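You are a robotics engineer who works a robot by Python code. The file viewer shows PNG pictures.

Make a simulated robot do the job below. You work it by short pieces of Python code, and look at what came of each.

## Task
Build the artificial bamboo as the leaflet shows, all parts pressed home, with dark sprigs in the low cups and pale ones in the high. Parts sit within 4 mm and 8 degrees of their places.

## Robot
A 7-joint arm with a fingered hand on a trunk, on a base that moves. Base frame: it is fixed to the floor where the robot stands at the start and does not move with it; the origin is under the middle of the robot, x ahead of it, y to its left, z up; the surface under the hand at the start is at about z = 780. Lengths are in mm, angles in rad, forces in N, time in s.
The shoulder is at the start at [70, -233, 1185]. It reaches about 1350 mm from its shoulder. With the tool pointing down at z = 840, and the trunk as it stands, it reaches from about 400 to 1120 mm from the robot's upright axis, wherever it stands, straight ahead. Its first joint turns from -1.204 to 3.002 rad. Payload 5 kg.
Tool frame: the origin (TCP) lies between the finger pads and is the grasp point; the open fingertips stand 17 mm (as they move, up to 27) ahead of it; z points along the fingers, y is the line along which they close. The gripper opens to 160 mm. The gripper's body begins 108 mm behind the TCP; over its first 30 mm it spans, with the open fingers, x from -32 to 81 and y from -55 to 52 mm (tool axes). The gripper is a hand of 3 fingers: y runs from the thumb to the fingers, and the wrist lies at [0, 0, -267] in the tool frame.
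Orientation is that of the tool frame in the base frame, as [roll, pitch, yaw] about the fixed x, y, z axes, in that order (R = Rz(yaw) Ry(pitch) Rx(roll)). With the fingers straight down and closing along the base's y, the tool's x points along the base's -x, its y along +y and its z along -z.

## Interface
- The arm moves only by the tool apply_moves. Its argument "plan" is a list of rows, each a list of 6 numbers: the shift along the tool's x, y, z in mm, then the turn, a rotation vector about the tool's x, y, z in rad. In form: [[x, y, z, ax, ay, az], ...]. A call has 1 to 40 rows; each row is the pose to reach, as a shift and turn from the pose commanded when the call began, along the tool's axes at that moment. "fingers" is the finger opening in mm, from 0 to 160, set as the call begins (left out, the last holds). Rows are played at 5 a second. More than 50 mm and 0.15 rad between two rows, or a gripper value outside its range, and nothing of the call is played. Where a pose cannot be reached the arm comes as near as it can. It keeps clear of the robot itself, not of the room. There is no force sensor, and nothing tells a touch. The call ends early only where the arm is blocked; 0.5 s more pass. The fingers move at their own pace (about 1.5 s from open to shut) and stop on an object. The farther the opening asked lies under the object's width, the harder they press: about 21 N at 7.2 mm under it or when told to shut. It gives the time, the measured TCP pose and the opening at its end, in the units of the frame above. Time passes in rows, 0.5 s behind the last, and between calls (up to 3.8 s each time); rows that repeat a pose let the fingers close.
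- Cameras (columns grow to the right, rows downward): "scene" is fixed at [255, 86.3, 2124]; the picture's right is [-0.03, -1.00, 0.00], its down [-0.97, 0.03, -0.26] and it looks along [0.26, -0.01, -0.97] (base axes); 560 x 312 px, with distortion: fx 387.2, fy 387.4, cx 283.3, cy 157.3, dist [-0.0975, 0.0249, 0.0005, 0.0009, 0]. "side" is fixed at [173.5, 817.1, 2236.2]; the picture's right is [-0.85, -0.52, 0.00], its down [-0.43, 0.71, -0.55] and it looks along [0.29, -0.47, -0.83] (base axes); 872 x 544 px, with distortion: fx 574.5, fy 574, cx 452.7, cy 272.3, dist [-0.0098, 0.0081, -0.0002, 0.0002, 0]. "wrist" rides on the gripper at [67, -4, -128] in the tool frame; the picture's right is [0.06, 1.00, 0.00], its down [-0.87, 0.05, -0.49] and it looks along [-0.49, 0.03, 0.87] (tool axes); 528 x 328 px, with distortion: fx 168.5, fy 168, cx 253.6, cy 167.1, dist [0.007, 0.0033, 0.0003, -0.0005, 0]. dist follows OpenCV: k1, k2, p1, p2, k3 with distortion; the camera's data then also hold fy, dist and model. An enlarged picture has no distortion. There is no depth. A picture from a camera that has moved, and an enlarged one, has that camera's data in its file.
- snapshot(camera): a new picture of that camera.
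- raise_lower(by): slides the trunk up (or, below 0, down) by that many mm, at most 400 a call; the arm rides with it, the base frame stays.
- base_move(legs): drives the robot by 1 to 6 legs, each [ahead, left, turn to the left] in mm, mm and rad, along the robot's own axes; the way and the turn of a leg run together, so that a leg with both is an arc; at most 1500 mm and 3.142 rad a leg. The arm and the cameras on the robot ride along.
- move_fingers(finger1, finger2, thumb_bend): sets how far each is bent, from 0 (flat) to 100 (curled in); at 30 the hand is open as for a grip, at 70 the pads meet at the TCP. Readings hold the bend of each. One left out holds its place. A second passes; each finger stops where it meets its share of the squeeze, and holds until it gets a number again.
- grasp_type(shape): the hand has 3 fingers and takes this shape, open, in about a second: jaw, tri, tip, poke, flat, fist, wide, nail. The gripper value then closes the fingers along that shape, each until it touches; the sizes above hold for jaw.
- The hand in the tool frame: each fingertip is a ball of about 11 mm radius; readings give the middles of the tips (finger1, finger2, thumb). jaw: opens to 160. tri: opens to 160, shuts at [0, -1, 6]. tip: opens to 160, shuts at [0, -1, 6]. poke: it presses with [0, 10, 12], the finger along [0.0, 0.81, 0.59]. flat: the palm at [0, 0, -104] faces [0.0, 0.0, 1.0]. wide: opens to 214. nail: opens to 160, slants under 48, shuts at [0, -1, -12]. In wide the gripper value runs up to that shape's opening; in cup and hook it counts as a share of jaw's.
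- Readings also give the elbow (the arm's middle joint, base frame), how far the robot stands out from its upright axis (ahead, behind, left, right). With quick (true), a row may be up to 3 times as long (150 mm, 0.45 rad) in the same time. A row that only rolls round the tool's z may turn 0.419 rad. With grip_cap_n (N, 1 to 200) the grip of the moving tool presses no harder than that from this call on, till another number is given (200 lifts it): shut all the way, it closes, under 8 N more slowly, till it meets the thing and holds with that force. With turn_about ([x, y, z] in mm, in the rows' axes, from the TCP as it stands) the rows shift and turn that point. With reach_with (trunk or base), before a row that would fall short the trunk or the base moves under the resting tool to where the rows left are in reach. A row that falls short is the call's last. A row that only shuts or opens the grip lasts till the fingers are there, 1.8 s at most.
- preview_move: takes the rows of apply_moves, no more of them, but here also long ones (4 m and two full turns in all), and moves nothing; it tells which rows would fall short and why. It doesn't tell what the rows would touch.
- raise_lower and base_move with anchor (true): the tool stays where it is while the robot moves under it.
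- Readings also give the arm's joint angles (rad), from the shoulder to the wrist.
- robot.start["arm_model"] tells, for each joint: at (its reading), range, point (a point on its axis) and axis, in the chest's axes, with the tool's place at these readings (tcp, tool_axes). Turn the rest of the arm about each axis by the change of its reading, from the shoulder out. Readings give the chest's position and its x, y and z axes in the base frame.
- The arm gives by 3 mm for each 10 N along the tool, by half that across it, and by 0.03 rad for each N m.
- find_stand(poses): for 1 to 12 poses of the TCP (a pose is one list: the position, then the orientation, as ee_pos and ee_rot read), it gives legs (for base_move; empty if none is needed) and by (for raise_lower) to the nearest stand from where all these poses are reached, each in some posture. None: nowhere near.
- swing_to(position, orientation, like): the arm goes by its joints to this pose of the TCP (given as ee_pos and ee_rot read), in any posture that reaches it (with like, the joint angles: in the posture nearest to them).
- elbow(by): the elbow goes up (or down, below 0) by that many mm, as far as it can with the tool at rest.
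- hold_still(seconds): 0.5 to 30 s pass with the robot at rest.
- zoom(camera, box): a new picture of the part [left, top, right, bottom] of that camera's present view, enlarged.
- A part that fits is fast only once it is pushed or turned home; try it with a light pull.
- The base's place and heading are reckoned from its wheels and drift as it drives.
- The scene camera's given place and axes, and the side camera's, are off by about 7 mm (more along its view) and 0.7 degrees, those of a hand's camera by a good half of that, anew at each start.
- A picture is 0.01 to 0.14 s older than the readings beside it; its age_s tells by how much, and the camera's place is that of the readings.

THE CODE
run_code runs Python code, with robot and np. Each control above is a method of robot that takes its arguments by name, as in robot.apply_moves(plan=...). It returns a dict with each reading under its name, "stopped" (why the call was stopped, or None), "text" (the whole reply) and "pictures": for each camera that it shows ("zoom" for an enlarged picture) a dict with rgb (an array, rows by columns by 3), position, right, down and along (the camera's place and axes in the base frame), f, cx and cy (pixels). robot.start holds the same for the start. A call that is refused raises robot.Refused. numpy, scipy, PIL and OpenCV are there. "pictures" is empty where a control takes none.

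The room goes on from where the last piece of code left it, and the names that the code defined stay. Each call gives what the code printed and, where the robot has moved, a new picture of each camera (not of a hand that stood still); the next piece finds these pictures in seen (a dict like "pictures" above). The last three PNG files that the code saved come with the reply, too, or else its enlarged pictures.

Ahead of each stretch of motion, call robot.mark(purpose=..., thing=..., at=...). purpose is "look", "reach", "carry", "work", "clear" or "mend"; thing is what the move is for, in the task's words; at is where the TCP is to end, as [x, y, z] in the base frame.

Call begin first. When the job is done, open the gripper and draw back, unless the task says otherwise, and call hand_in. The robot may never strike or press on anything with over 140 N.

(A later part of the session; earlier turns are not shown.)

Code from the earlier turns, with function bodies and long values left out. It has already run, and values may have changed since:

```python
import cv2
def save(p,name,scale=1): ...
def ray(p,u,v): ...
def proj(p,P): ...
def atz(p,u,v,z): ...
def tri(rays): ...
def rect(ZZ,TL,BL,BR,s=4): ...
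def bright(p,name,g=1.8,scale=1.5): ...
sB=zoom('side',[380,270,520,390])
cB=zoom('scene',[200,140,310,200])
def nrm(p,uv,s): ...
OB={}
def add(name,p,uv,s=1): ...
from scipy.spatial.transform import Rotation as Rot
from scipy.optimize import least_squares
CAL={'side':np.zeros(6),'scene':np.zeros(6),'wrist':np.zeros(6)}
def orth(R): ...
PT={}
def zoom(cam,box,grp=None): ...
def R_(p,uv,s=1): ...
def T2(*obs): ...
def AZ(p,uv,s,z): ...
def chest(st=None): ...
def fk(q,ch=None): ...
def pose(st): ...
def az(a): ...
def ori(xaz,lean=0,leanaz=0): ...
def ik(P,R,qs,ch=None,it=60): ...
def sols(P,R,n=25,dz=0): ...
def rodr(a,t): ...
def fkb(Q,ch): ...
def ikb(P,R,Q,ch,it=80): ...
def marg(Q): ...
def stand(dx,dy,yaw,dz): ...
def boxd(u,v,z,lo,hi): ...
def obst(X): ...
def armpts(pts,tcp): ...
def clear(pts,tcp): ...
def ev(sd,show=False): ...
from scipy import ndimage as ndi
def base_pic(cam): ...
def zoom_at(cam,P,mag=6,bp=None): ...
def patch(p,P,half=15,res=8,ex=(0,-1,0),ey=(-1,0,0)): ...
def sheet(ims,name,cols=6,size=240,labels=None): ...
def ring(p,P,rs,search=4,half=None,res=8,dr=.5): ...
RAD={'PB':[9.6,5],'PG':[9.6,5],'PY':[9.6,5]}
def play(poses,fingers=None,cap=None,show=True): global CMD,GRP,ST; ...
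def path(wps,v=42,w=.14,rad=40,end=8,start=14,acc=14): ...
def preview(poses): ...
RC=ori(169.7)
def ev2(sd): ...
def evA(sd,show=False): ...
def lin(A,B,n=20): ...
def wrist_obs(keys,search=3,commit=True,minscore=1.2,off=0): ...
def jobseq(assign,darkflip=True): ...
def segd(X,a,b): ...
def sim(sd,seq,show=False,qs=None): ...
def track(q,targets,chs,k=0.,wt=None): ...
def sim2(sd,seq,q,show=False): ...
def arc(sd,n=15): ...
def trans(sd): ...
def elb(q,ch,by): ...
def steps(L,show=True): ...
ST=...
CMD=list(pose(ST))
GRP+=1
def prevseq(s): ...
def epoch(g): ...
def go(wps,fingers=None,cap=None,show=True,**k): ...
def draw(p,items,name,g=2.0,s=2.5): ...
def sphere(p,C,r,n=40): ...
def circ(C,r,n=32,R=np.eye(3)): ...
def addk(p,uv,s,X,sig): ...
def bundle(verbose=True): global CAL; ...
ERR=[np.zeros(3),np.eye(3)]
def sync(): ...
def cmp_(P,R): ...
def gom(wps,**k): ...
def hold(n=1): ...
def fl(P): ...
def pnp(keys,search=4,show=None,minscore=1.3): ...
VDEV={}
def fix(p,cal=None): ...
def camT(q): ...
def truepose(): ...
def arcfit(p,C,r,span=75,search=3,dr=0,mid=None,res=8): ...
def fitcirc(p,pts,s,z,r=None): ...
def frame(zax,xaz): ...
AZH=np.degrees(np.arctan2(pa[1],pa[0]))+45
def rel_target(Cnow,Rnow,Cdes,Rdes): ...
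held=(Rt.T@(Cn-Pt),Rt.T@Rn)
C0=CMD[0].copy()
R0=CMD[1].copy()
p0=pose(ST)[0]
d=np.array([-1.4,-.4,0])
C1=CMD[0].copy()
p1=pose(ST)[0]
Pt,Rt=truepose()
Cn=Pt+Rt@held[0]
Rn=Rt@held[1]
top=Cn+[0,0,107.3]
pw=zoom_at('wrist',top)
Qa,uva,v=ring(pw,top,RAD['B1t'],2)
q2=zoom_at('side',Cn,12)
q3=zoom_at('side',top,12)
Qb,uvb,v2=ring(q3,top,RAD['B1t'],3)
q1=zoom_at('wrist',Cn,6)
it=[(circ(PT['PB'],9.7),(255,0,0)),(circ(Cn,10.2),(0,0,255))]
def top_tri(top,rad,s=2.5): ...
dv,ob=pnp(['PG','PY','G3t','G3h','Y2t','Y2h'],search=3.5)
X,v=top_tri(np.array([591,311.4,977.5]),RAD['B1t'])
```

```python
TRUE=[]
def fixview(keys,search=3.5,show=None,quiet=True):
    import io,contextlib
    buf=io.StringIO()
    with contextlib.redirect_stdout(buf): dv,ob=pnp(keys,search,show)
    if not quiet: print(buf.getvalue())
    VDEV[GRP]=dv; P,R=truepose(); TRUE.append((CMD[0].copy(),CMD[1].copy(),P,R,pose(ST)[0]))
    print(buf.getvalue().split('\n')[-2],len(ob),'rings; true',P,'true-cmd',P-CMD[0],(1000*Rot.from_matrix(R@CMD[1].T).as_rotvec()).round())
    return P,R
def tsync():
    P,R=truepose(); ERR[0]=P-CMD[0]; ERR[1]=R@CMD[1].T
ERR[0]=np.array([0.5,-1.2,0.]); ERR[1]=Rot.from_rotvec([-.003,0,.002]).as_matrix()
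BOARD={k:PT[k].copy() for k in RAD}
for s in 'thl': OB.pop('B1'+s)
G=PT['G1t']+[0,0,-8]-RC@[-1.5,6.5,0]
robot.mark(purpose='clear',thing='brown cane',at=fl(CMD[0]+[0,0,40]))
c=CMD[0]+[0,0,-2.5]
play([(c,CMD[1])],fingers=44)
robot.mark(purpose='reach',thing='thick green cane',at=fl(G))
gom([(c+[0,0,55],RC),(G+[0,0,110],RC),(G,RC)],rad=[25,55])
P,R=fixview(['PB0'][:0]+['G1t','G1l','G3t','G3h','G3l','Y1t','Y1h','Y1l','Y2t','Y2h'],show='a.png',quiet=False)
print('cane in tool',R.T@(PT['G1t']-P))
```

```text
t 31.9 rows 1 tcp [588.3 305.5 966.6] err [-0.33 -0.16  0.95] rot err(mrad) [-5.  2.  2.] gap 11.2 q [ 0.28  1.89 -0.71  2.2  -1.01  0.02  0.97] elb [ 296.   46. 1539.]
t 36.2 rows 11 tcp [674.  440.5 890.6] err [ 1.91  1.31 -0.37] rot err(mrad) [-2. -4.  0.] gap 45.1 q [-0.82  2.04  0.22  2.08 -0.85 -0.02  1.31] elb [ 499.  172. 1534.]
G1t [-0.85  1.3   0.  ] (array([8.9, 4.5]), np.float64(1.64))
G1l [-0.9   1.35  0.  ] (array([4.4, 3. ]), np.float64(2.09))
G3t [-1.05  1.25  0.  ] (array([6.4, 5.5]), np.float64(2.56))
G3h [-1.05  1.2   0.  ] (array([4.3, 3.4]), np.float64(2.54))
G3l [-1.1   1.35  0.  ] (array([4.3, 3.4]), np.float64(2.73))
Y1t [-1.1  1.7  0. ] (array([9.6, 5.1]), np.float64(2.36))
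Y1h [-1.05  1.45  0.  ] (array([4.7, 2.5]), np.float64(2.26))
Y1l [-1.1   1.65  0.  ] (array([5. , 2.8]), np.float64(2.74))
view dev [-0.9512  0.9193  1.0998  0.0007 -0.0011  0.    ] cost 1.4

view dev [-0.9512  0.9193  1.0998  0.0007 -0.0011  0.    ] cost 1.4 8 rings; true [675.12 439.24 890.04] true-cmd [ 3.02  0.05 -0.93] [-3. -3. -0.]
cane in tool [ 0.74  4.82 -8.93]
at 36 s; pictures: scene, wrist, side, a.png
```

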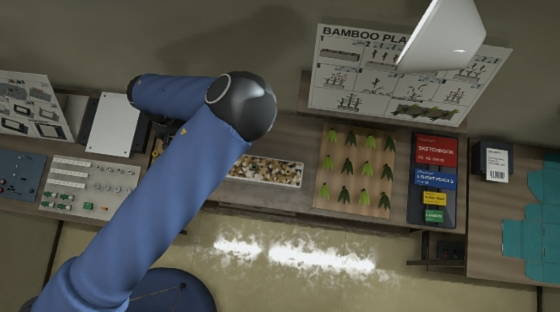

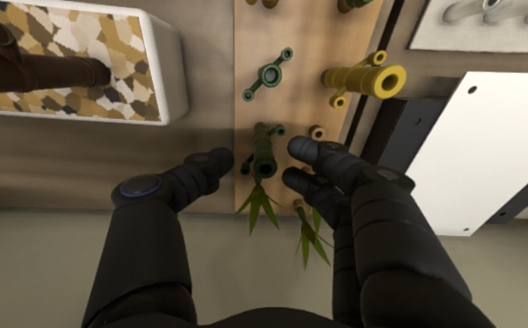

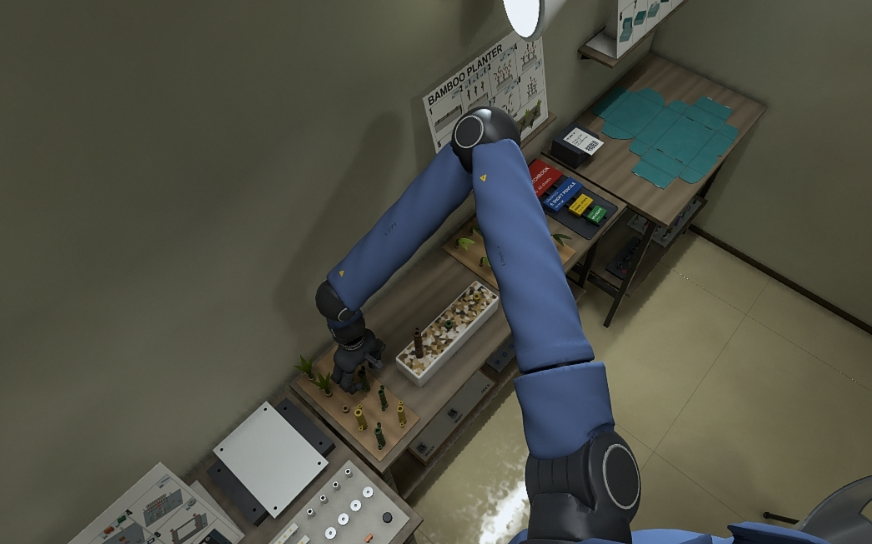

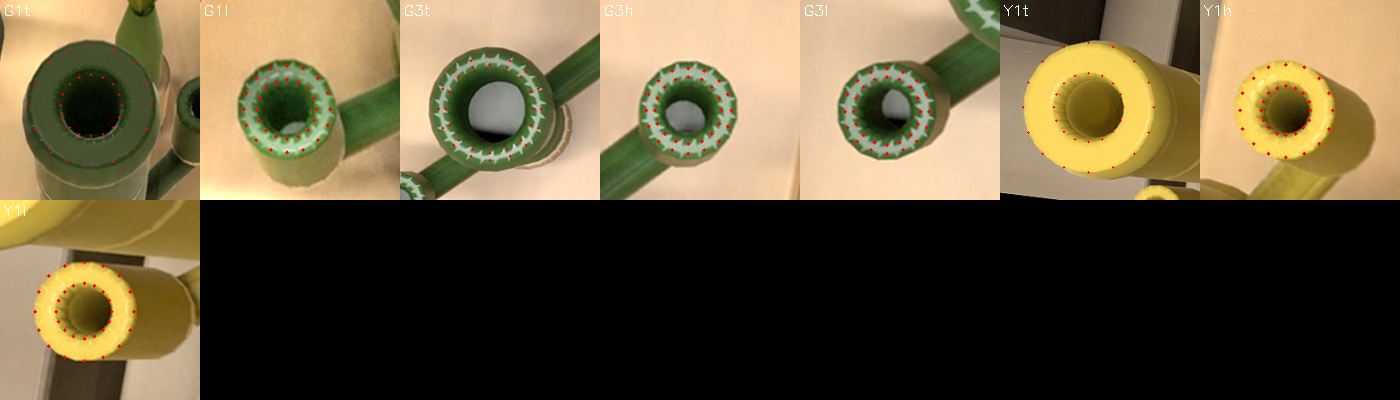

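```python
def grip_cane(c,want):
    P,R=truepose(); e=R.T@(PT[c+'t']-P)-np.array(want); e[2]=0
    t=(CMD[0]+R@e,CMD[1]); play([t,t,t],fingers=0); print(ST['fingertips'])
grip_cane('G1',[-1.6,6.2,0])
ST=robot.hold_still(seconds=0.5) if ST['finger_gap']>12 else ST
print(ST['finger_gap'],ST['fingertips'])
P,R=fixview(['G3t','G3h','G3l','Y1t','Y1h','Y1l'])
Q,uv,v=ring(zoom_at('wrist',PT['G1t']),PT['G1t'],RAD['G1t'],3); print(Q-PT['G1t'],R.T@(Q-P),ring.last); topT=R.T@(Q-P)
q=zoom('wrist',[205,100,325,200]); draw(q,[(circ(PT['G1t'],9),(255,0,0)),(circ(PT['G1l'],4.4),(255,0,0))],'a.png',3)
```

```text
t 37.3 rows 3 tcp [670.6 438.5 891.1] err [1.06 0.25 0.13] rot err(mrad) [-2. -4.  0.] gap 22.3 q [-0.81  2.04  0.22  2.09 -0.85 -0.02  1.3 ] elb [ 496.  168. 1534.]
[[15.7, 20.3, 6.1], [-15.6, 20.2, 6.1], [-0.4, -23.3, 3.4]]
7.7 [[15.0, 11.8, 6.3], [-14.9, 12.9, 6.0], [0.1, -17.9, 5.1]]
view dev [-0.3922  0.2167  1.1674  0.0013  0.0006 -0.0007] cost 1.2 6 rings; true [671.06 438.12 890.2 ] true-cmd [ 1.52 -0.13 -0.76] [-2. -3.  1.]
[-1.95 -3.4   0.  ] [-1.74  2.96 -8.76] (array([9.5, 5.2]), np.float64(1.21))
at 38 s; pictures: scene, wrist, side, a.png
```

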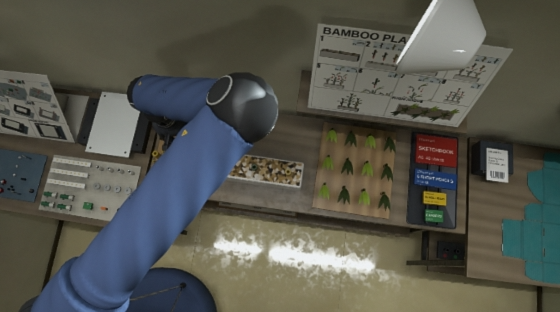

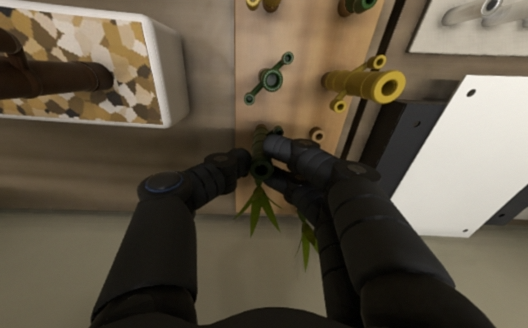

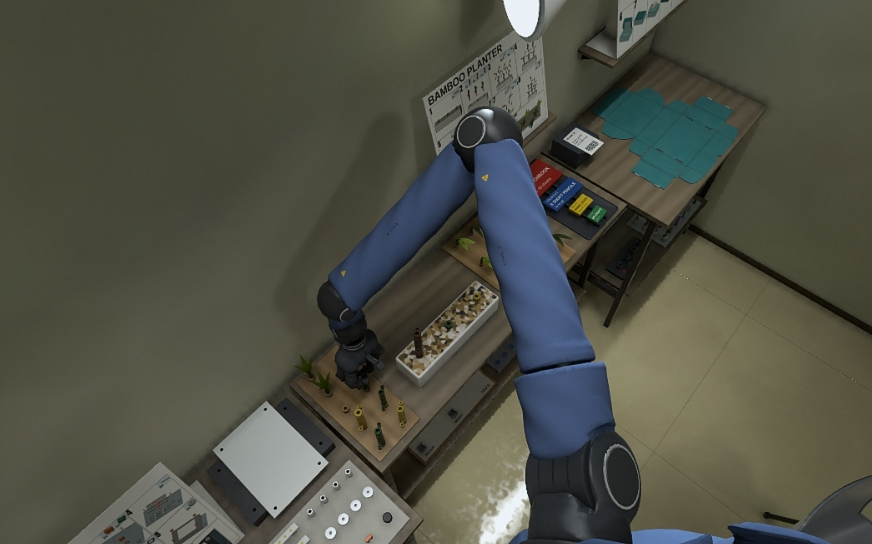

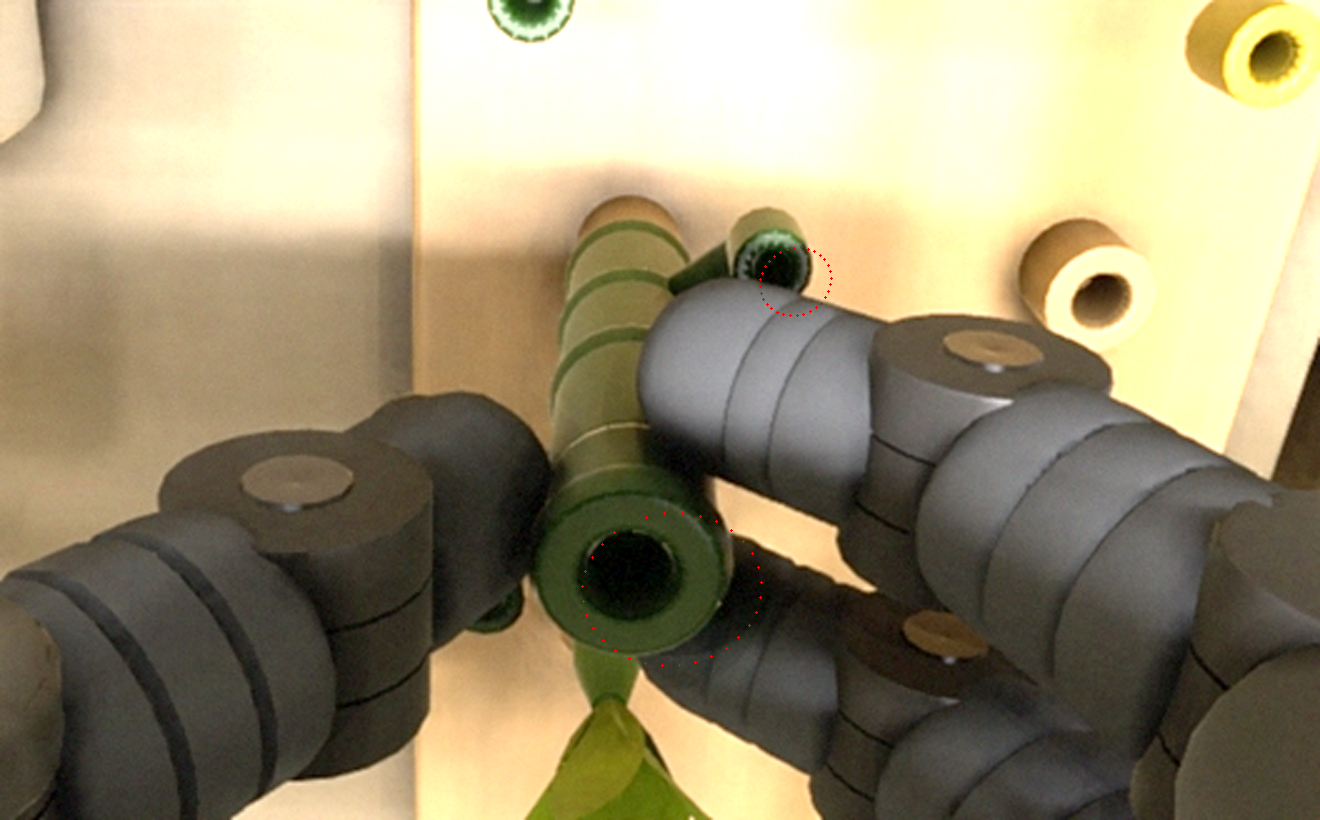

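```python
LEN={c:BOARD[c+'t'][2]-802.3 for c in ('B1','G1','Y1','G2','Y2','G3')}; print(LEN)
RF={'B1':10.2,'G1':10.2,'Y1':10.2,'G2':8.9,'Y2':8.9,'G3':7.7}
def grad(p,C,half,res=8,sig=1.0):
    im=patch(p,C,half,res); f=ndi.gaussian_filter(np.sqrt(im.astype(float)+4),(sig,sig,0)); gy,gx=np.gradient(f,axis=(0,1)); return im,gx,gy
def footfit(p,C,r,span,search=4,res=8):
    half=r+search+3; im,gx,gy=grad(p,C,half); c0=half*res
    d=fix(p)['position']-C; a0=np.arctan2(-d[0],-d[1]); off=np.array([d[1],d[0]])/d[2]*3.3
    th=a0+np.radians(np.linspace(span[0],span[1],40)); cs,sn=np.cos(th),np.sin(th)
    def sc(c,r):
        x=c0+(c[:,0,None]+r*cs)*res; y=c0+(c[:,1,None]+r*sn)*res; e=0
        for k in range(3): e=e+(ndi.map_coordinates(gx[...,k],[y,x],order=1)*cs+ndi.map_coordinates(gy[...,k],[y,x],order=1)*sn)**2
        return (e**.25).mean(1)
    g=np.arange(-search,search+.01,.1); Cc=np.array(np.meshgrid(g,g)).reshape(2,-1).T
    s=sc(Cc,r)+.6*sc(Cc+off,r-.65); c=Cc[s.argmax()]; Q=np.array(C,float)+[-c[1],-c[0],0]
    v=np.clip((im/max(np.percentile(im,85),1))**.8*255,0,255).astype(np.uint8).copy()
    for a,b in zip(cs[::3],sn[::3]): cv2.circle(v,(int(round(c0+(c[0]+r*a)*res)),int(round(c0+(c[1]+r*b)*res))),1,(255,0,0),-1)
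    return Q,proj(fix(p),Q)[0],v
def cane_model(c):
    t=BOARD[c+'t']; return {'t':np.zeros(3),'h':np.array([24.3,0,BOARD[c+'h'][2]-t[2]]),'l':np.array([-24.3,0,BOARD[c+'l'][2]-t[2]]),'f':np.array([0,0,-(LEN[c]-3.3)])}
def fit_cane(c,T0,R0,skip=(),search=3.5,manual={}):
    Mo=cane_model(c); bw=base_pic('wrist'); bs=base_pic('side'); obs={}; ims=[];lb=[]
    for cam,bp in (('wrist',bw),('side',bs)):
        for k in 'tlf':
            X=T0+R0@Mo[k]; p=zoom_at(cam,X,6 if cam=='wrist' else 8,bp); nm=cam[0]+k
            if k=='f': Q,uv,v=footfit(p,X,RF[c],(-65,65) if cam=='wrist' else (-95,25),search)
            else: Q,uv,v=ring(p,X,RAD[c+k],search if k=='l' else 2.5)
            if nm in manual: Q=Q+manual[nm]; uv=proj(fix(p),Q)[0]
            ims.append(v); lb.append(nm)
            if nm not in skip: obs[nm]=(ray(fix(p),*uv),Mo[k])
    sheet(ims,'a.png',3,400,lb)
    def res(x):
        R=Rot.from_rotvec(x[3:]).as_matrix()@R0
        return np.concatenate([np.cross(T0+x[:3]+R@m-o,d)/.25 for (o,d),m in obs.values()]+[x/[3,3,1.5,.05,.05,.1]])
    s=least_squares(res,np.zeros(6),loss='soft_l1',x_scale=[1,1,1,.01,.01,.03]); x=s.x
    T=T0+x[:3]; R=Rot.from_rotvec(x[3:]).as_matrix()@R0
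    print('resid',{k:round(float(np.linalg.norm(s.fun[3*i:3*i+3]))*.25,2) for i,k in enumerate(obs)},'top',T,'foot',T+R@Mo['f'],'tilt',np.degrees(R[:2,2]),'yaw',round(np.degrees(np.arctan2(R[1,0],R[0,0])),1))
    return T,R
def carry_cane(c,sock,zc,via=None):
    global held
    P,R=truepose(); tsync(); top=P+R@topT; Rn=frame(top-np.array([*BOARD[c+'t'][:2],802.3]),AZH); held=(topT.copy(),R.T@Rn)
    RB=frame([0,0,1],AZH)@held[1].T; H=PT[sock]+[0,0,LEN[c]+14+10]-RB@topT
    robot.mark(purpose='carry',thing={'B':'brown','G':'green','Y':'yellow'}[c[0]]+' cane',at=fl(H-[0,0,24]))
    W=[([P[0],P[1],P[2]+25],R),([P[0],P[1],zc],R)]+[([*v,zc],RB) for v in (via or [])]+[([H[0],H[1],max(zc,H[2]+15)],RB),(H,RB)]
    gom(W,rad=[1,45]+[50]*len(via or [])+[30],start=10)
P,R=fixview(['G3t','G3h','G3l','Y1t','Y1h','Y1l'])
Q,uv,v=ring(zoom_at('wrist',PT['G1t']+[-2,-3.5,0]),PT['G1t']+[-2,-3.5,0],RAD['G1t'],2); topT=R.T@(Q-P); print(topT,ST['fingertips'])
carry_cane('G1','PG',1003,via=[(655,270)])
P,R=fixview(['PY','G3t','G3h','G3l','Y2t','Y2h','Y2l','G2t','Y1t'],quiet=False,show='b.png')
T,Rc=fit_cane('G1',P+R@held[0],R@held[1])
```

```text
{'B1': np.float64(110.4576454694494), 'G1': np.float64(96.67430874266483), 'Y1': np.float64(90.94703898601642), 'G2': np.float64(86.68794944476338), 'Y2': np.float64(78.76213799372249), 'G3': np.float64(76.46815286852234)}
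view dev [-0.1815  0.0663  1.15    0.0004 -0.0006 -0.0011] cost 0.9 6 rings; true [671.04 438.16 890.2 ] true-cmd [ 1.5  -0.09 -0.76] [-3. -4.  1.]
[-1.27  2.32 -8.77] [[15.0, 11.8, 6.3], [-14.9, 12.9, 6.0], [0.1, -17.9, 5.1]]
t 41.2 rows 13 tcp [564.8 195.1 979.6] err [-1.68 -0.61  0.09] rot err(mrad) [-2.  0.  5.] gap 7.3 q [ 0.15  2.08 -0.81  2.13 -0.84  0.12  0.9 ] elb [ 286.   84. 1638.]
PY [-1.    0.15  0.  ] (array([10.1,  4.8]), np.float64(1.73))
G3t [-0.4   2.75  0.  ] (array([6.5, 4.6]), np.float64(1.6))
G3h [-0.45  2.3   0.  ] (array([4.4, 2.4]), np.float64(1.75))
G3l [-0.65  2.25  0.  ] (array([4.4, 2.4]), np.float64(1.76))
Y2t [-0.9  2.7  0. ] (array([8.3, 5.1]), np.float64(2.62))
Y2h [-0.95  2.1   0.  ] (array([4.7, 2.4]), np.float64(2.06))
Y2l [-1.    2.65  0.  ] (array([5. , 2.8]), np.float64(2.28))
view dev [-0.1937  0.5672  1.8189  0.0002 -0.0012 -0.0006] cost 8.1

view dev [-0.1937  0.5672  1.8189  0.0002 -0.0012 -0.0006] cost 8.1 7 rings; true [566.08 194.53 978.26] true-cmd [-0.4  -1.18 -1.24] [-3.  0.  5.]
resid {'wt': 0.75, 'wl': 0.43, 'wf': 0.28, 'st': 0.09, 'sl': 0.95, 'sf': 0.18} top [568.26 197.8  986.43] foot [566.68 193.46 893.17] tilt [0.97 2.66] yaw -49.5
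at 41 s; pictures: scene, wrist, side, b.png, a.png
```

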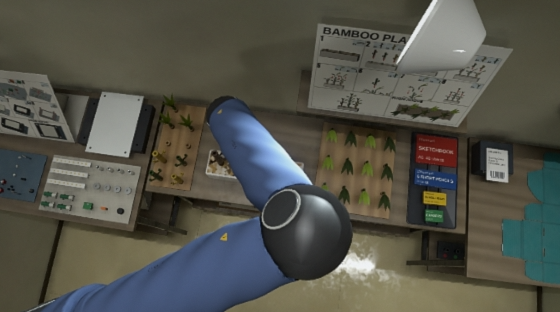

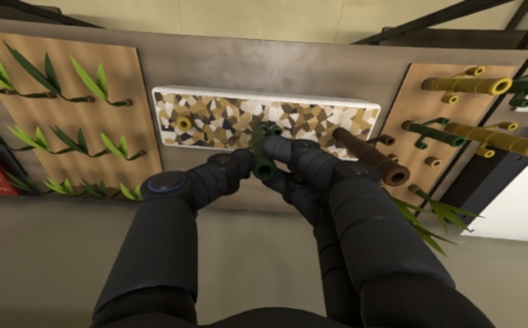

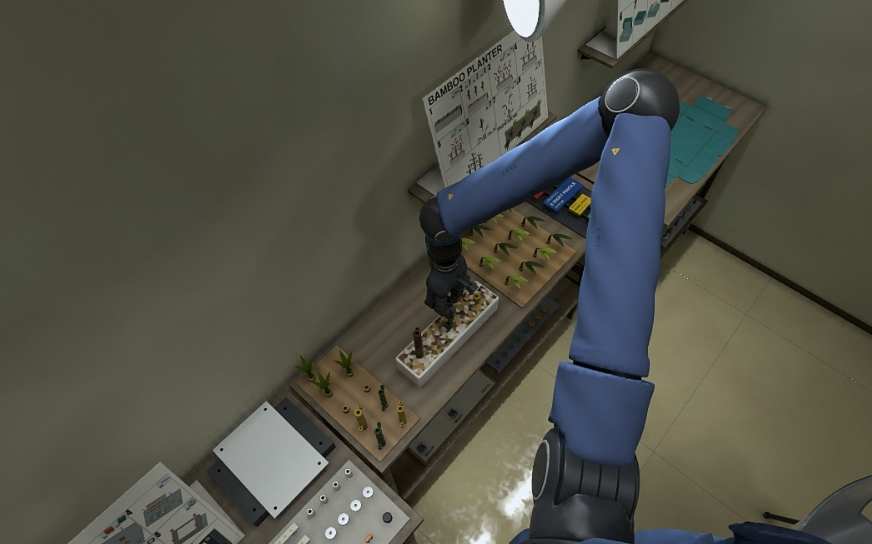

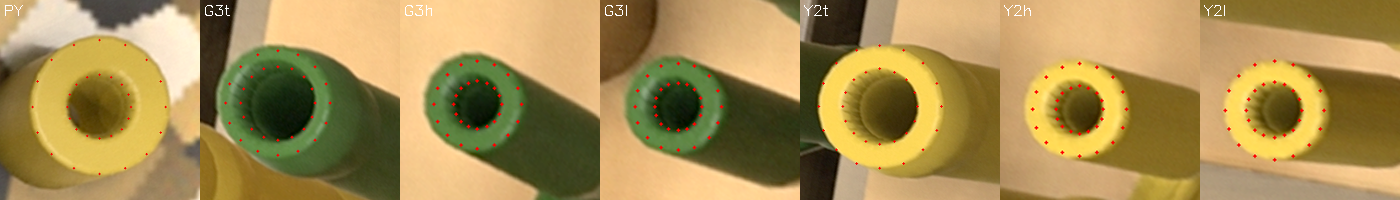

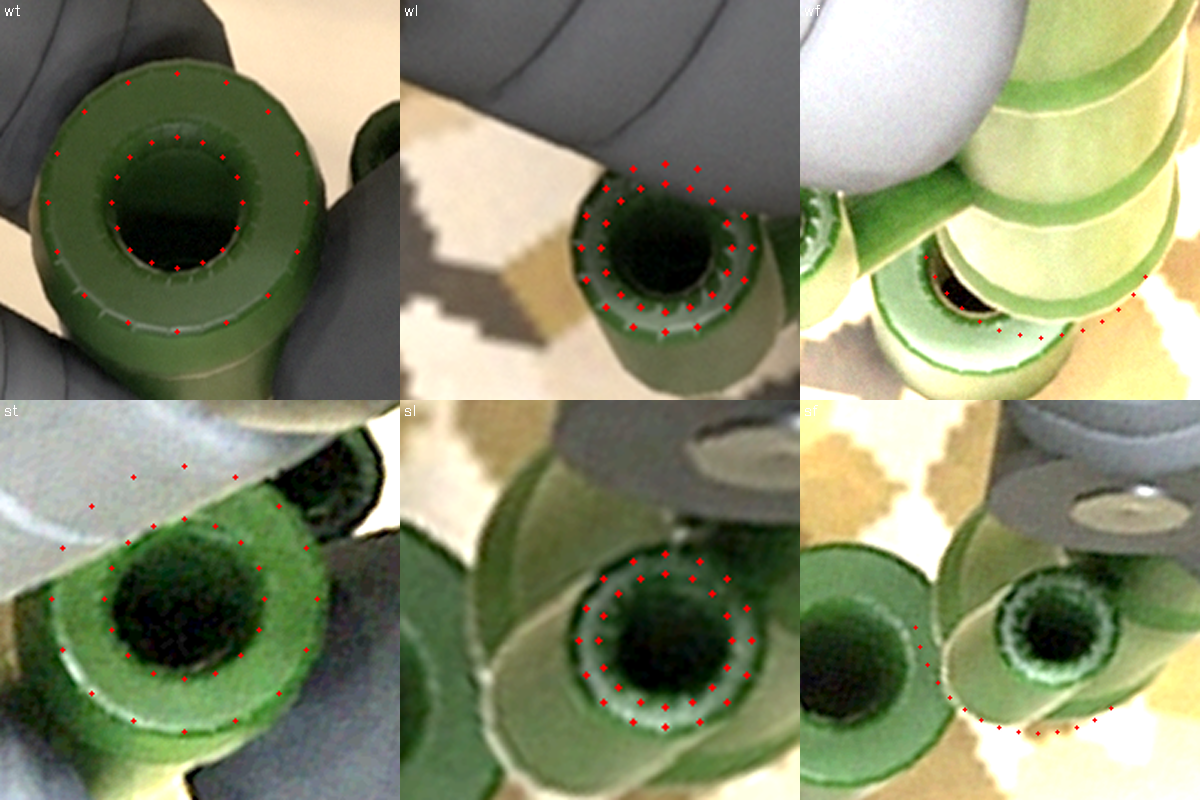

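```python
def footfit(p,C,r,span,search=4,res=8):
    half=r+search+3; im,gx,gy=grad(p,C,half); c0=half*res
    d=fix(p)['position']-C; a0=np.arctan2(-d[0],-d[1]); off=np.array([d[1],d[0]])/d[2]*3.3
    th=a0+np.radians(np.linspace(span[0],span[1],40)); cs,sn=np.cos(th),np.sin(th); gx=gx@[.3,.2,.5]; gy=gy@[.3,.2,.5]
    def sc(c,r):
        x=c0+(c[:,0,None]+r*cs)*res; y=c0+(c[:,1,None]+r*sn)*res
        g=ndi.map_coordinates(gx,[y,x],order=1)*cs+ndi.map_coordinates(gy,[y,x],order=1)*sn
        return (np.sign(g)*np.abs(g)**.5).mean(1)
    g=np.arange(-search,search+.01,.1); Cc=np.array(np.meshgrid(g,g)).reshape(2,-1).T
    s=sc(Cc,r)-.6*sc(Cc+off,r-.65); c=Cc[s.argmax()]; Q=np.array(C,float)+[-c[1],-c[0],0]
    v=np.clip((im/max(np.percentile(im,85),1))**.8*255,0,255).astype(np.uint8).copy()
    for a,b in zip(cs[::3],sn[::3]): cv2.circle(v,(int(round(c0+(c[0]+r*a)*res)),int(round(c0+(c[1]+r*b)*res))),1,(255,0,0),-1)
    return Q,proj(fix(p),Q)[0],v
# gravel reference patches from the scene and side zooms taken at the start
ZG=np.mean([PT[f'pl{i}'][2] for i in range(1,5)]); print(ZG)
def gray(im): return ndi.gaussian_filter(np.sqrt(im.astype(np.float32).mean(2)+4),1.0).astype(np.float32)
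def match(ref,im,res):
    m=cv2.matchTemplate(gray(im),gray(ref),cv2.TM_CCOEFF_NORMED); i,j=np.unravel_index(m.argmax(),m.shape); s=m[i,j]
    if min(i,j)==0 or i==m.shape[0]-1 or j==m.shape[1]-1: return np.zeros(3),0
    di=.5*(m[i-1,j]-m[i+1,j])/(m[i-1,j]-2*s+m[i+1,j]); dj=.5*(m[i,j-1]-m[i,j+1])/(m[i,j-1]-2*s+m[i,j+1]); c=(m.shape[0]-1)/2
    return np.array([-(i+di-c),-(j+dj-c),0])/res,s
ax=(PT['PB']-PT['PY']); ax/=np.linalg.norm(ax); nx=np.cross(ax,[0,0,1]); GP={}
for a in (-140,-85,-57,-30,30,57,85,140):
    for b in (-22,22):
        X=PT['PG']+ax*a+nx*b; X[2]=ZG
        d,s=match(patch(cB,X,10,4),patch(sB,X,14,4),4); Y,e=tri([ray(fix(cB),*proj(fix(cB),X)[0]),ray(fix(sB),*proj(fix(sB),X+d)[0])])
        GP[f'g{a}_{b}']=X; print(a,b,d,round(s,2),Y-X)
```

```text
850.4858784636027
-140 -22 [ 0.17 -0.59  0.  ] 1.0 [-0.17  0.03  1.13]
-140 22 [ 0.21 -0.58  0.  ] 1.0 [-0.19  0.03  1.11]
-85 -22 [ 0.13 -0.56  0.  ] 0.99 [-0.19 -0.02  1.06]
-85 22 [ 0.14 -0.58  0.  ] 0.99 [-0.23 -0.01  1.11]
-57 -22 [ 0.13 -0.55  0.  ] 1.0 [-0.19 -0.04  1.04]
-57 22 [ 0.07 -0.57  0.  ] 1.0 [-0.26 -0.04  1.08]
-30 -22 [ 0.12 -0.57  0.  ] 1.0 [-0.21 -0.07  1.09]
-30 22 [ 0.12 -0.55  0.  ] 1.0 [-0.23 -0.06  1.04]
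30 -22 [ 0.16 -0.58  0.  ] 1.0 [-0.19 -0.11  1.09]
30 22 [ 0.09 -0.6   0.  ] 1.0 [-0.28 -0.12  1.12]
57 -22 [ 0.1  -0.58  0.  ] 0.99 [-0.23 -0.14  1.09]
57 22 [ 0.04 -0.59  0.  ] 1.0 [-0.3  -0.14  1.1 ]
85 -22 [ 0.08 -0.6   0.  ] 1.0 [-0.25 -0.17  1.12]
85 22 [ 0.05 -0.63  0.  ] 1.0 [-0.32 -0.17  1.17]
140 -22 [ 0.07 -0.62  0.  ] 1.0 [-0.28 -0.22  1.16]
140 22 [ 0.02 -0.66  0.  ] 1.0 [-0.36 -0.23  1.21]
at 41 s; pictures: none, as the robot has not moved
```

```python
ZG=851.6
for k in GP: GP[k][2]=ZG
GREF={k:patch(cB,X+[.03,.05,0],9,4) for k,X in GP.items()}
def gravel_obs(bw,search=5):
    ob=[]; zs=[]
    for k,X in GP.items():
        p=None
        for z in zs:
            u,v=proj(fix(z),X)[0]; m=z['f']*17/np.linalg.norm(X-z['position'])
            if m<u<528-m and m<v<328-m: p=z;break
        if p is None:
            c=(X-fix(bw)['position'])@fix(bw)['along']
            if c<40: continue
            p=zoom_at('wrist',X,3,bw)
            if p is None: continue
            zs.append(p)
        d,s=match(GREF[k],patch(p,X,9+search,4),4)
        if s>.88: ob.append((k,p,proj(fix(p),X+d)[0],X,.08))
    return ob
def fixview(keys=(),search=3.5,show=None,quiet=True,gravel=True,minscore=1.4):
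    VDEV.pop(GRP,None); bw=base_pic('wrist'); ob=gravel_obs(bw) if gravel else []; ng=len(ob); ims=[];lb=[]
    def solve():
        def res(d):
            r=[]
            for k,p,uv,X,s in ob:
                q=fix(p,{'wrist':CAL['wrist']+d}); r.append((proj(q,X)[0]-uv)/p['f']*((X-q['position'])@q['along'])/s)
            return np.concatenate(r+[d/[1.2,1.2,1.2,.003,.003,.003]])
        s=least_squares(res,np.zeros(6),loss='soft_l1',f_scale=2,x_scale=[1,1,1,.003,.003,.003]); VDEV[GRP]=s.x; return s
    if ng>=4: solve(); search=min(search,2)
    for k in keys:
        if (PT[k]-fix(bw)['position'])@fix(bw)['along']<30: continue
        p=zoom_at('wrist',PT[k],6,bw)
        if p is None: continue
        Q,uv,v=ring(p,PT[k],RAD[k],search); ims.append(v); lb.append(k)
        if not quiet: print(k,Q-PT[k],ring.last)
        if ring.last[1]>minscore: ob.append((k,p,uv,PT[k],.2))
    if show and ims: sheet(ims,show,7,200,lb)
    s=solve(); P,R=truepose(); TRUE.append((CMD[0].copy(),CMD[1].copy(),P,R,pose(ST)[0])); fixview.ob=ob
    print('view dev',s.x[:3],(1000*s.x[3:]).round(1),'cost',round(s.cost,1),'gravel',ng,'rings',len(ob)-ng,'true',P,'true-cmd',P-CMD[0],(1000*Rot.from_matrix(R@CMD[1].T).as_rotvec()).round())
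    return P,R
P,R=fixview(['PY','G3t','Y2t'],quiet=False)
T,Rc=fit_cane('G1',T,Rc,skip=('sf',),search=3)
```

```text
PY [ 0.   -0.05  0.  ] (array([10.1,  4.8]), np.float64(1.74))
G3t [0.25 0.35 0.  ] (array([6.5, 4.5]), np.float64(1.59))
Y2t [0.2 0.3 0. ] (array([8.3, 5.1]), np.float64(2.66))
view dev [0.15 0.42 1.5 ] [-0.9 -2.3 -0.6] cost 4.8 gravel 12 rings 3 true [565.96 194.74 978.53] true-cmd [-0.52 -0.97 -0.98] [-5. -0.  4.]
resid {'wt': 0.43, 'wl': 0.08, 'wf': 0.04, 'st': 0.15, 'sl': 0.32} top [567.65 198.68 988.05] foot [567.46 192.32 894.89] tilt [0.12 3.9 ] yaw -49.0
at 41 s; pictures: a.png
```

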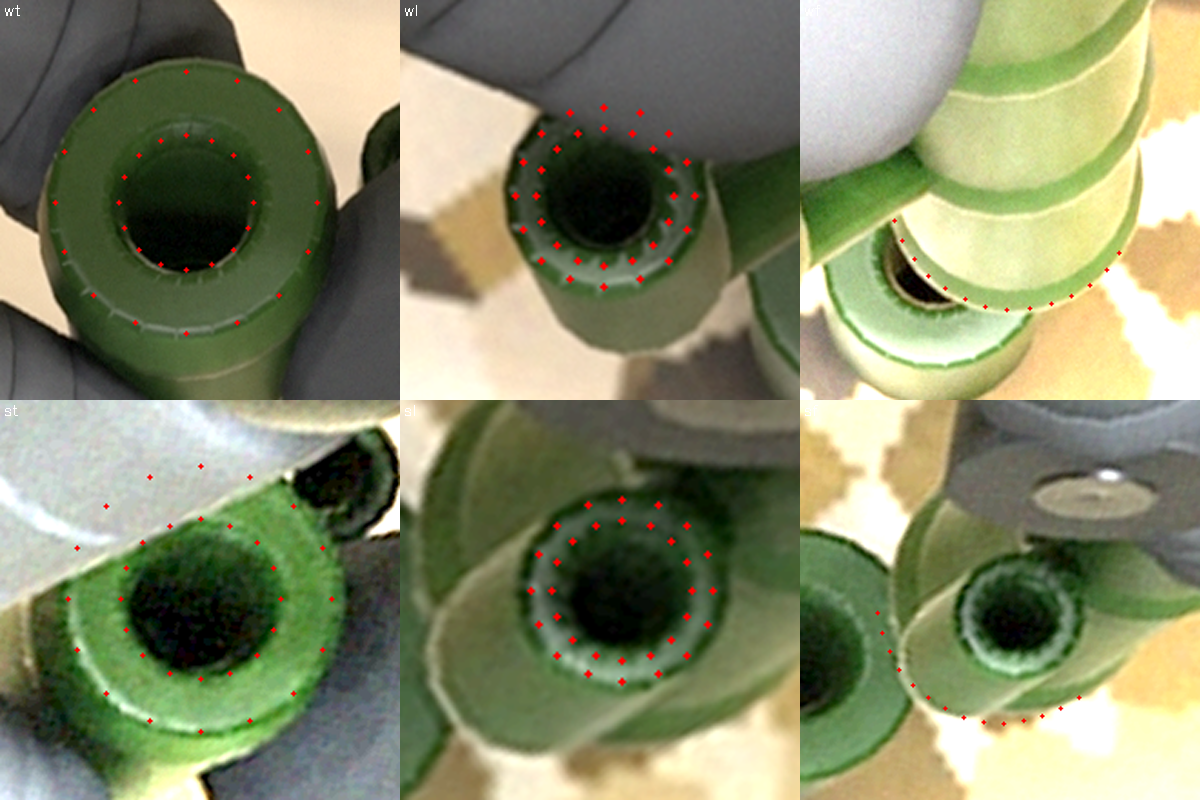

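```python
RV=frame([0,0,1],AZH)
def align_cane(c,seat,T,Rc,gap=3):
    global held
    P,R=truepose(); held=(R.T@(T-P),R.T@Rc)
    go([rel_target(T,Rc,seat+[0,0,LEN[c]+14+gap],RV)],v=10,w=.05)
def check_cane(c,seat,keys=(),skip=('sf',)):
    P,R=fixview(keys); T,Rc=fit_cane(c,P+R@held[0],R@held[1],skip=skip,search=2)
    tip=T+Rc@[0,0,-LEN[c]-12]; print('peg tip - seat',tip-seat); return T,Rc,tip-seat
align_cane('G1',PT['PG'],T,Rc)
T,Rc,e=check_cane('G1',PT['PG'],['PY'])
```

```text
t 42.2 rows 3 tcp [567.9 195.6 972.5] err [-0.44 -0.33  0.91] rot err(mrad) [ 2.  4. -3.] gap 7.3 q [ 0.19  2.07 -0.86  2.1  -0.79  0.17  0.98] elb [ 281.   76. 1628.]
view dev [-0.25  0.81  0.71] [-0.7  0.4 -1.3] cost 4.5 gravel 12 rings 1 true [568.96 195.15 972.28] true-cmd [ 0.62 -0.78  0.69] [ 2.  3. -2.]
resid {'wt': 0.37, 'wl': 0.19, 'wf': 0.03, 'st': 0.21, 'sl': 0.12} top [571.22 199.04 981.95] foot [570.86 199.49 888.57] tilt [ 0.22 -0.28] yaw -55.4
peg tip - seat [0.95 1.54 6.57]
at 42 s; pictures: scene, wrist, side, a.png
```

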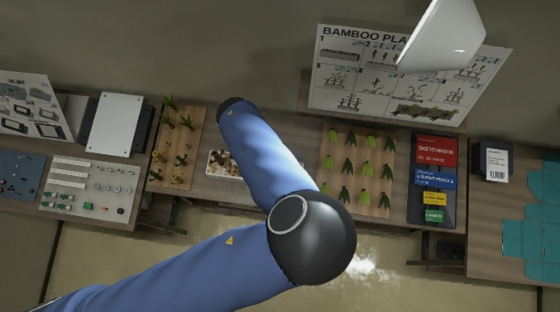

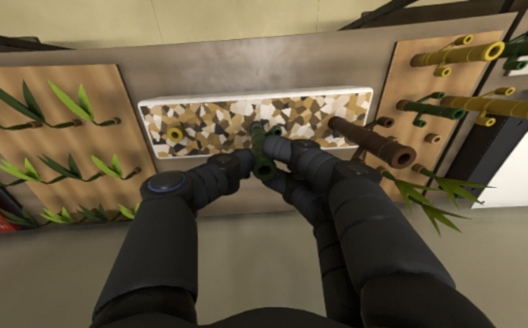

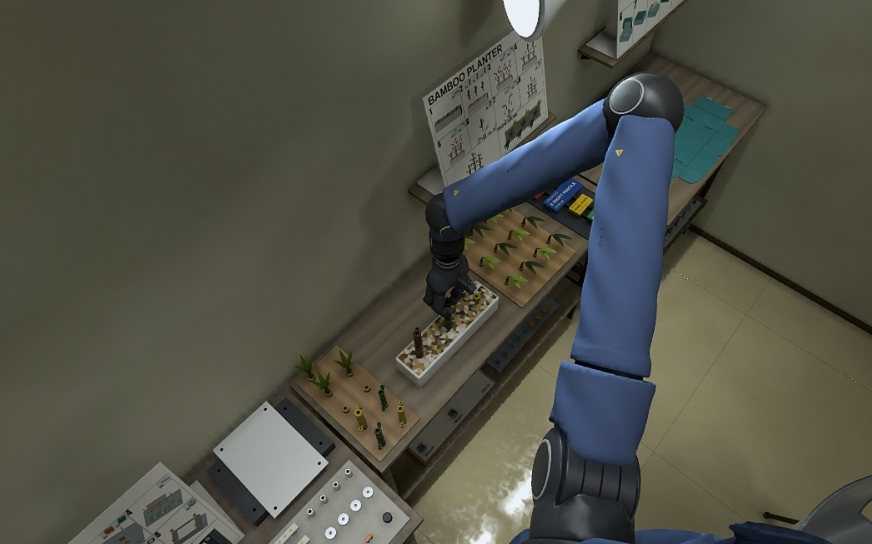

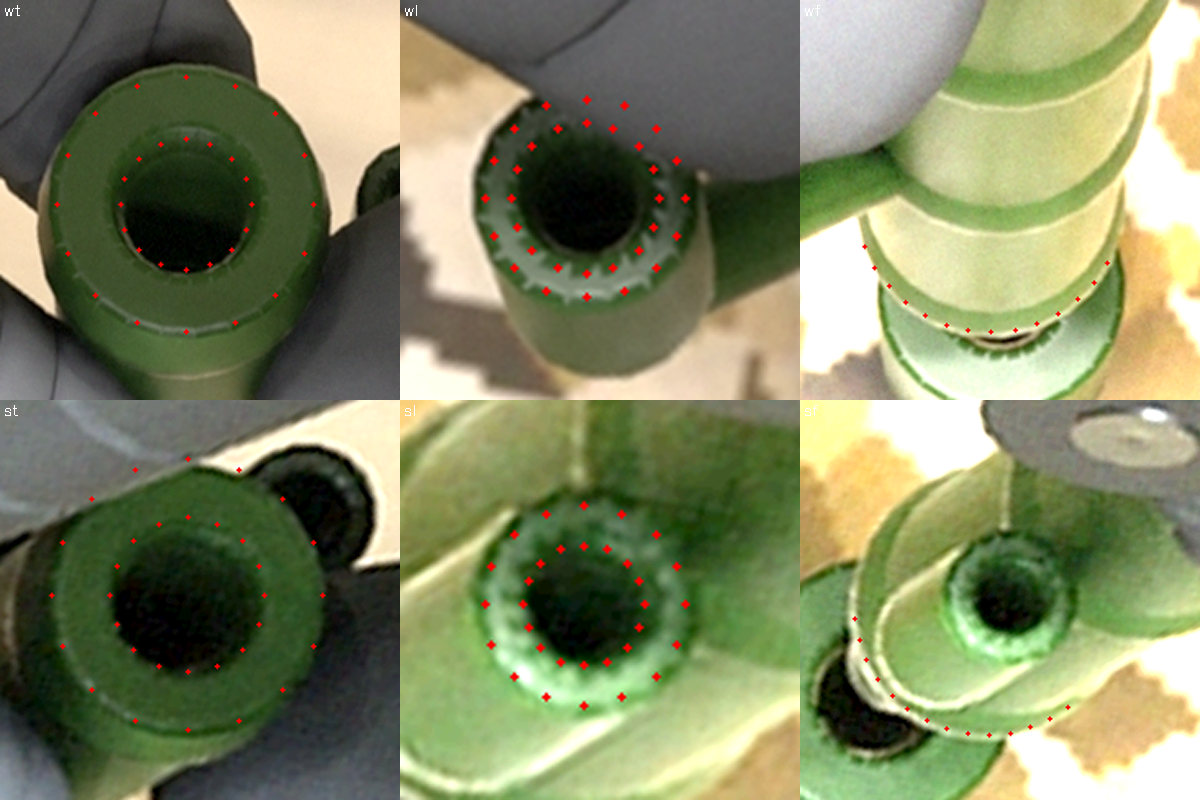

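```python
def press(e,depth,extra=4.5,gain=.75,what=''):
    """depth: travel to the seat"""
    robot.mark(purpose='work',thing=what,at=fl(pose(ST)[0]-[0,0,depth]))
    C0=CMD[0].copy(); R0=CMD[1].copy(); P0=truepose()[0]; d=-gain*np.array([e[0],e[1],0])
    n=int(np.ceil(depth/4.5)); zs=[1.5]+list(np.linspace(1.5,depth,n+1)[1:])+[depth+extra*.6,depth+extra]
    play([(C0+d+[0,0,-z],R0) for z in zs]); press.neutral=C0+d+[0,0,-depth]; press.P0=P0
press(e,e[2]+12,what='thick green cane: press into the planter')
P,R=fixview(['PY']); print('moved',P-press.P0)
X,v=top_tri(PT['PG']+[0,0,LEN['G1']],RAD['G1t']); print('top - wanted',X-PT['PG']-[0,0,LEN['G1']])
q2=zoom_at('side',PT['PG']+[0,0,30],12); draw(q2,[],'b.png',2.5,1.2)
```

```text
t 44.2 rows 8 tcp [568.  194.7 953.6] err [ 0.38 -0.07  5.07] rot err(mrad) [ 2.  3. -3.] gap 8.0 q [ 0.18  2.04 -0.88  2.09 -0.78  0.15  0.97] elb [ 287.   71. 1614.]
view dev [-0.67  0.82  0.48] [-2.  -0.7  1.4] cost 10.2 gravel 11 rings 1 true [569.   193.66 953.67] true-cmd [ 1.37 -1.11  5.14] [ 1.  1. -5.]
moved [  0.04  -1.49 -18.61]
top [570.14 197.98 963.48] 0.09 (array([8.9, 4.5]), np.float64(1.61)) (array([8.9, 5. ]), np.float64(1.02))
top - wanted [ 0.29 -0.04  0.1 ]
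at 44 s; pictures: scene, wrist, side, b.png
```

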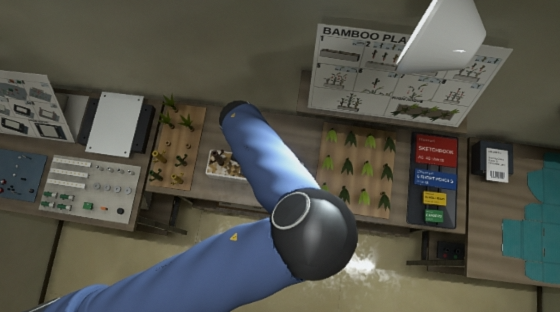

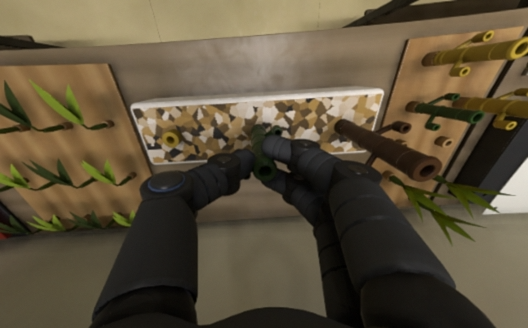

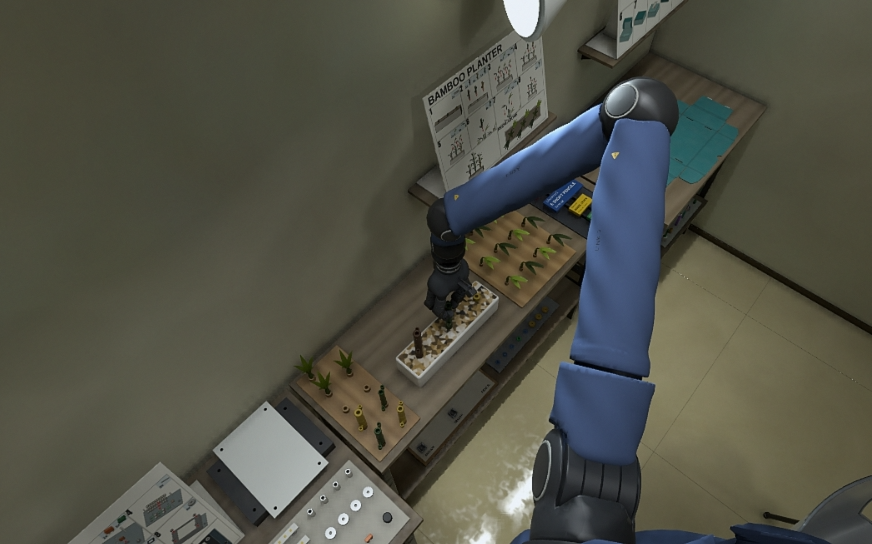

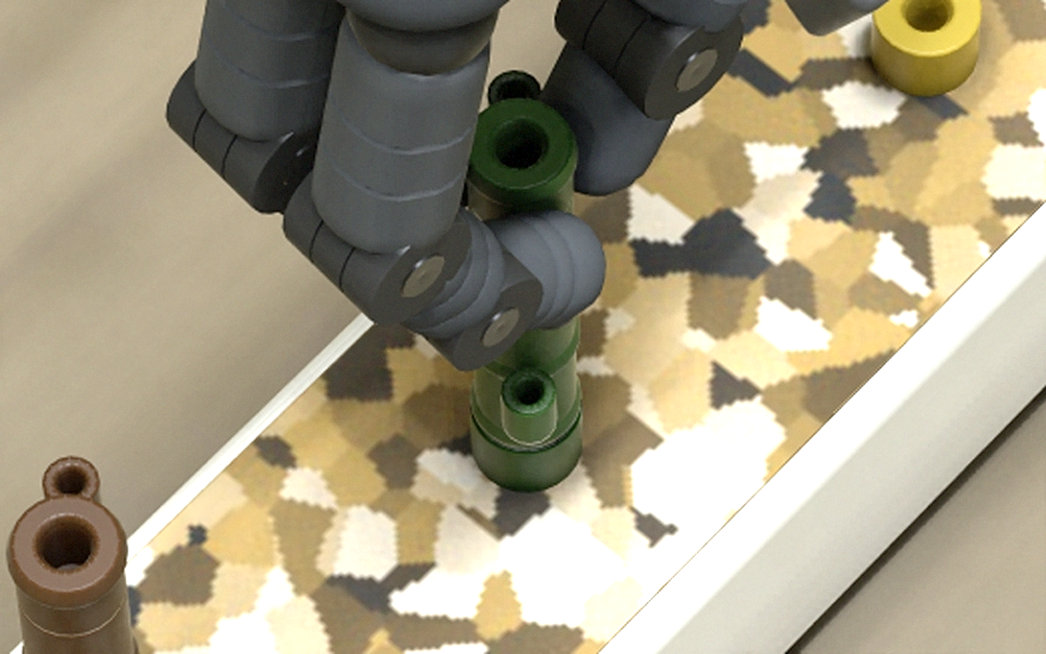

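```python
def release(what,gap=44,n=3):
    robot.mark(purpose='clear',thing=what,at=fl(press.neutral+[0,0,40]))
    play([(press.neutral,CMD[1])]*n,fingers=gap)
def err_default(p=(1,-.7,-.3)): ERR[0]=np.array(p,float); ERR[1]=Rot.from_rotvec([-.002,-.001,.001]).as_matrix()
for s in 'thl': OB.pop('G1'+s)
release('thick green cane')
err_default((2,-.3,-.8))
G=PT['Y1t']+[0,0,-8]-RC@[-1.5,5,0]
robot.mark(purpose='reach',thing='thick yellow cane',at=fl(G))
c=CMD[0].copy(); R=CMD[1]
gom([([c[0],c[1],1025],R),([G[0],G[1],1025],RC),(G,RC)],rad=[30,70])
P,R=fixview(['Y1t','Y1l','G3t','G3h','G3l','G2t','G2h','G2l','Y2t','Y2h'],show='a.png',quiet=False,gravel=False)
print('cane in tool',R.T@(PT['Y1t']-P))
```

```text
t 45.1 rows 3 tcp [566.9 193.9 954.4] err [-0.72 -0.87  1.37] rot err(mrad) [ 2.  3. -0.] gap 44.3 q [ 0.18  2.05 -0.88  2.09 -0.78  0.15  0.98] elb [ 285.   69. 1620.]
t 49.0 rows 16 tcp [618.1 526.4 885.4] err [-0.61  0.04 -0.65] rot err(mrad) [-1.  1.  0.] gap 44.3 q [-0.93  2.2   0.28  2.22 -0.77 -0.1   1.54] elb [ 550.  239. 1557.]
Y1t [-0.1  0.4  0. ] (array([8.9, 5.5]), np.float64(0.87))
Y1l [-0.45  0.3   0.  ] (array([4.6, 2.6]), np.float64(1.8))
G3t [-0.3   0.25  0.  ] (array([6.4, 4.5]), np.float64(1.04))
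G3h [ 0.7  -3.05  0.  ] (array([4.5, 2.4]), np.float64(0.82))
G3l [-0.3   0.25  0.  ] (array([4.4, 3. ]), np.float64(2.14))
G2t [-0.35  0.4   0.  ] (array([7.6, 5.5]), np.float64(2.59))
G2h [-0.3   0.35  0.  ] (array([4.3, 3.4]), np.float64(2.71))
G2l [-0.5  0.5  0. ] (array([4.3, 3.4]), np.float64(2.69))
Y2t [-0.5  0.4  0. ] (array([8. , 4.9]), np.float64(1.88))
Y2h [-0.6  0.3  0. ] (array([4.7, 2.5]), np.float64(2.26))
view dev [-0.36  0.24  0.37] [-0.6  0.5 -0.7] cost 1.2 gravel 0 rings 7 true [618.52 526.06 885.23] true-cmd [-0.19 -0.3  -0.81] [-1.  0.  1.]
cane in tool [-3.64  5.39 -8.01]
at 49 s; pictures: scene, wrist, side, a.png
```

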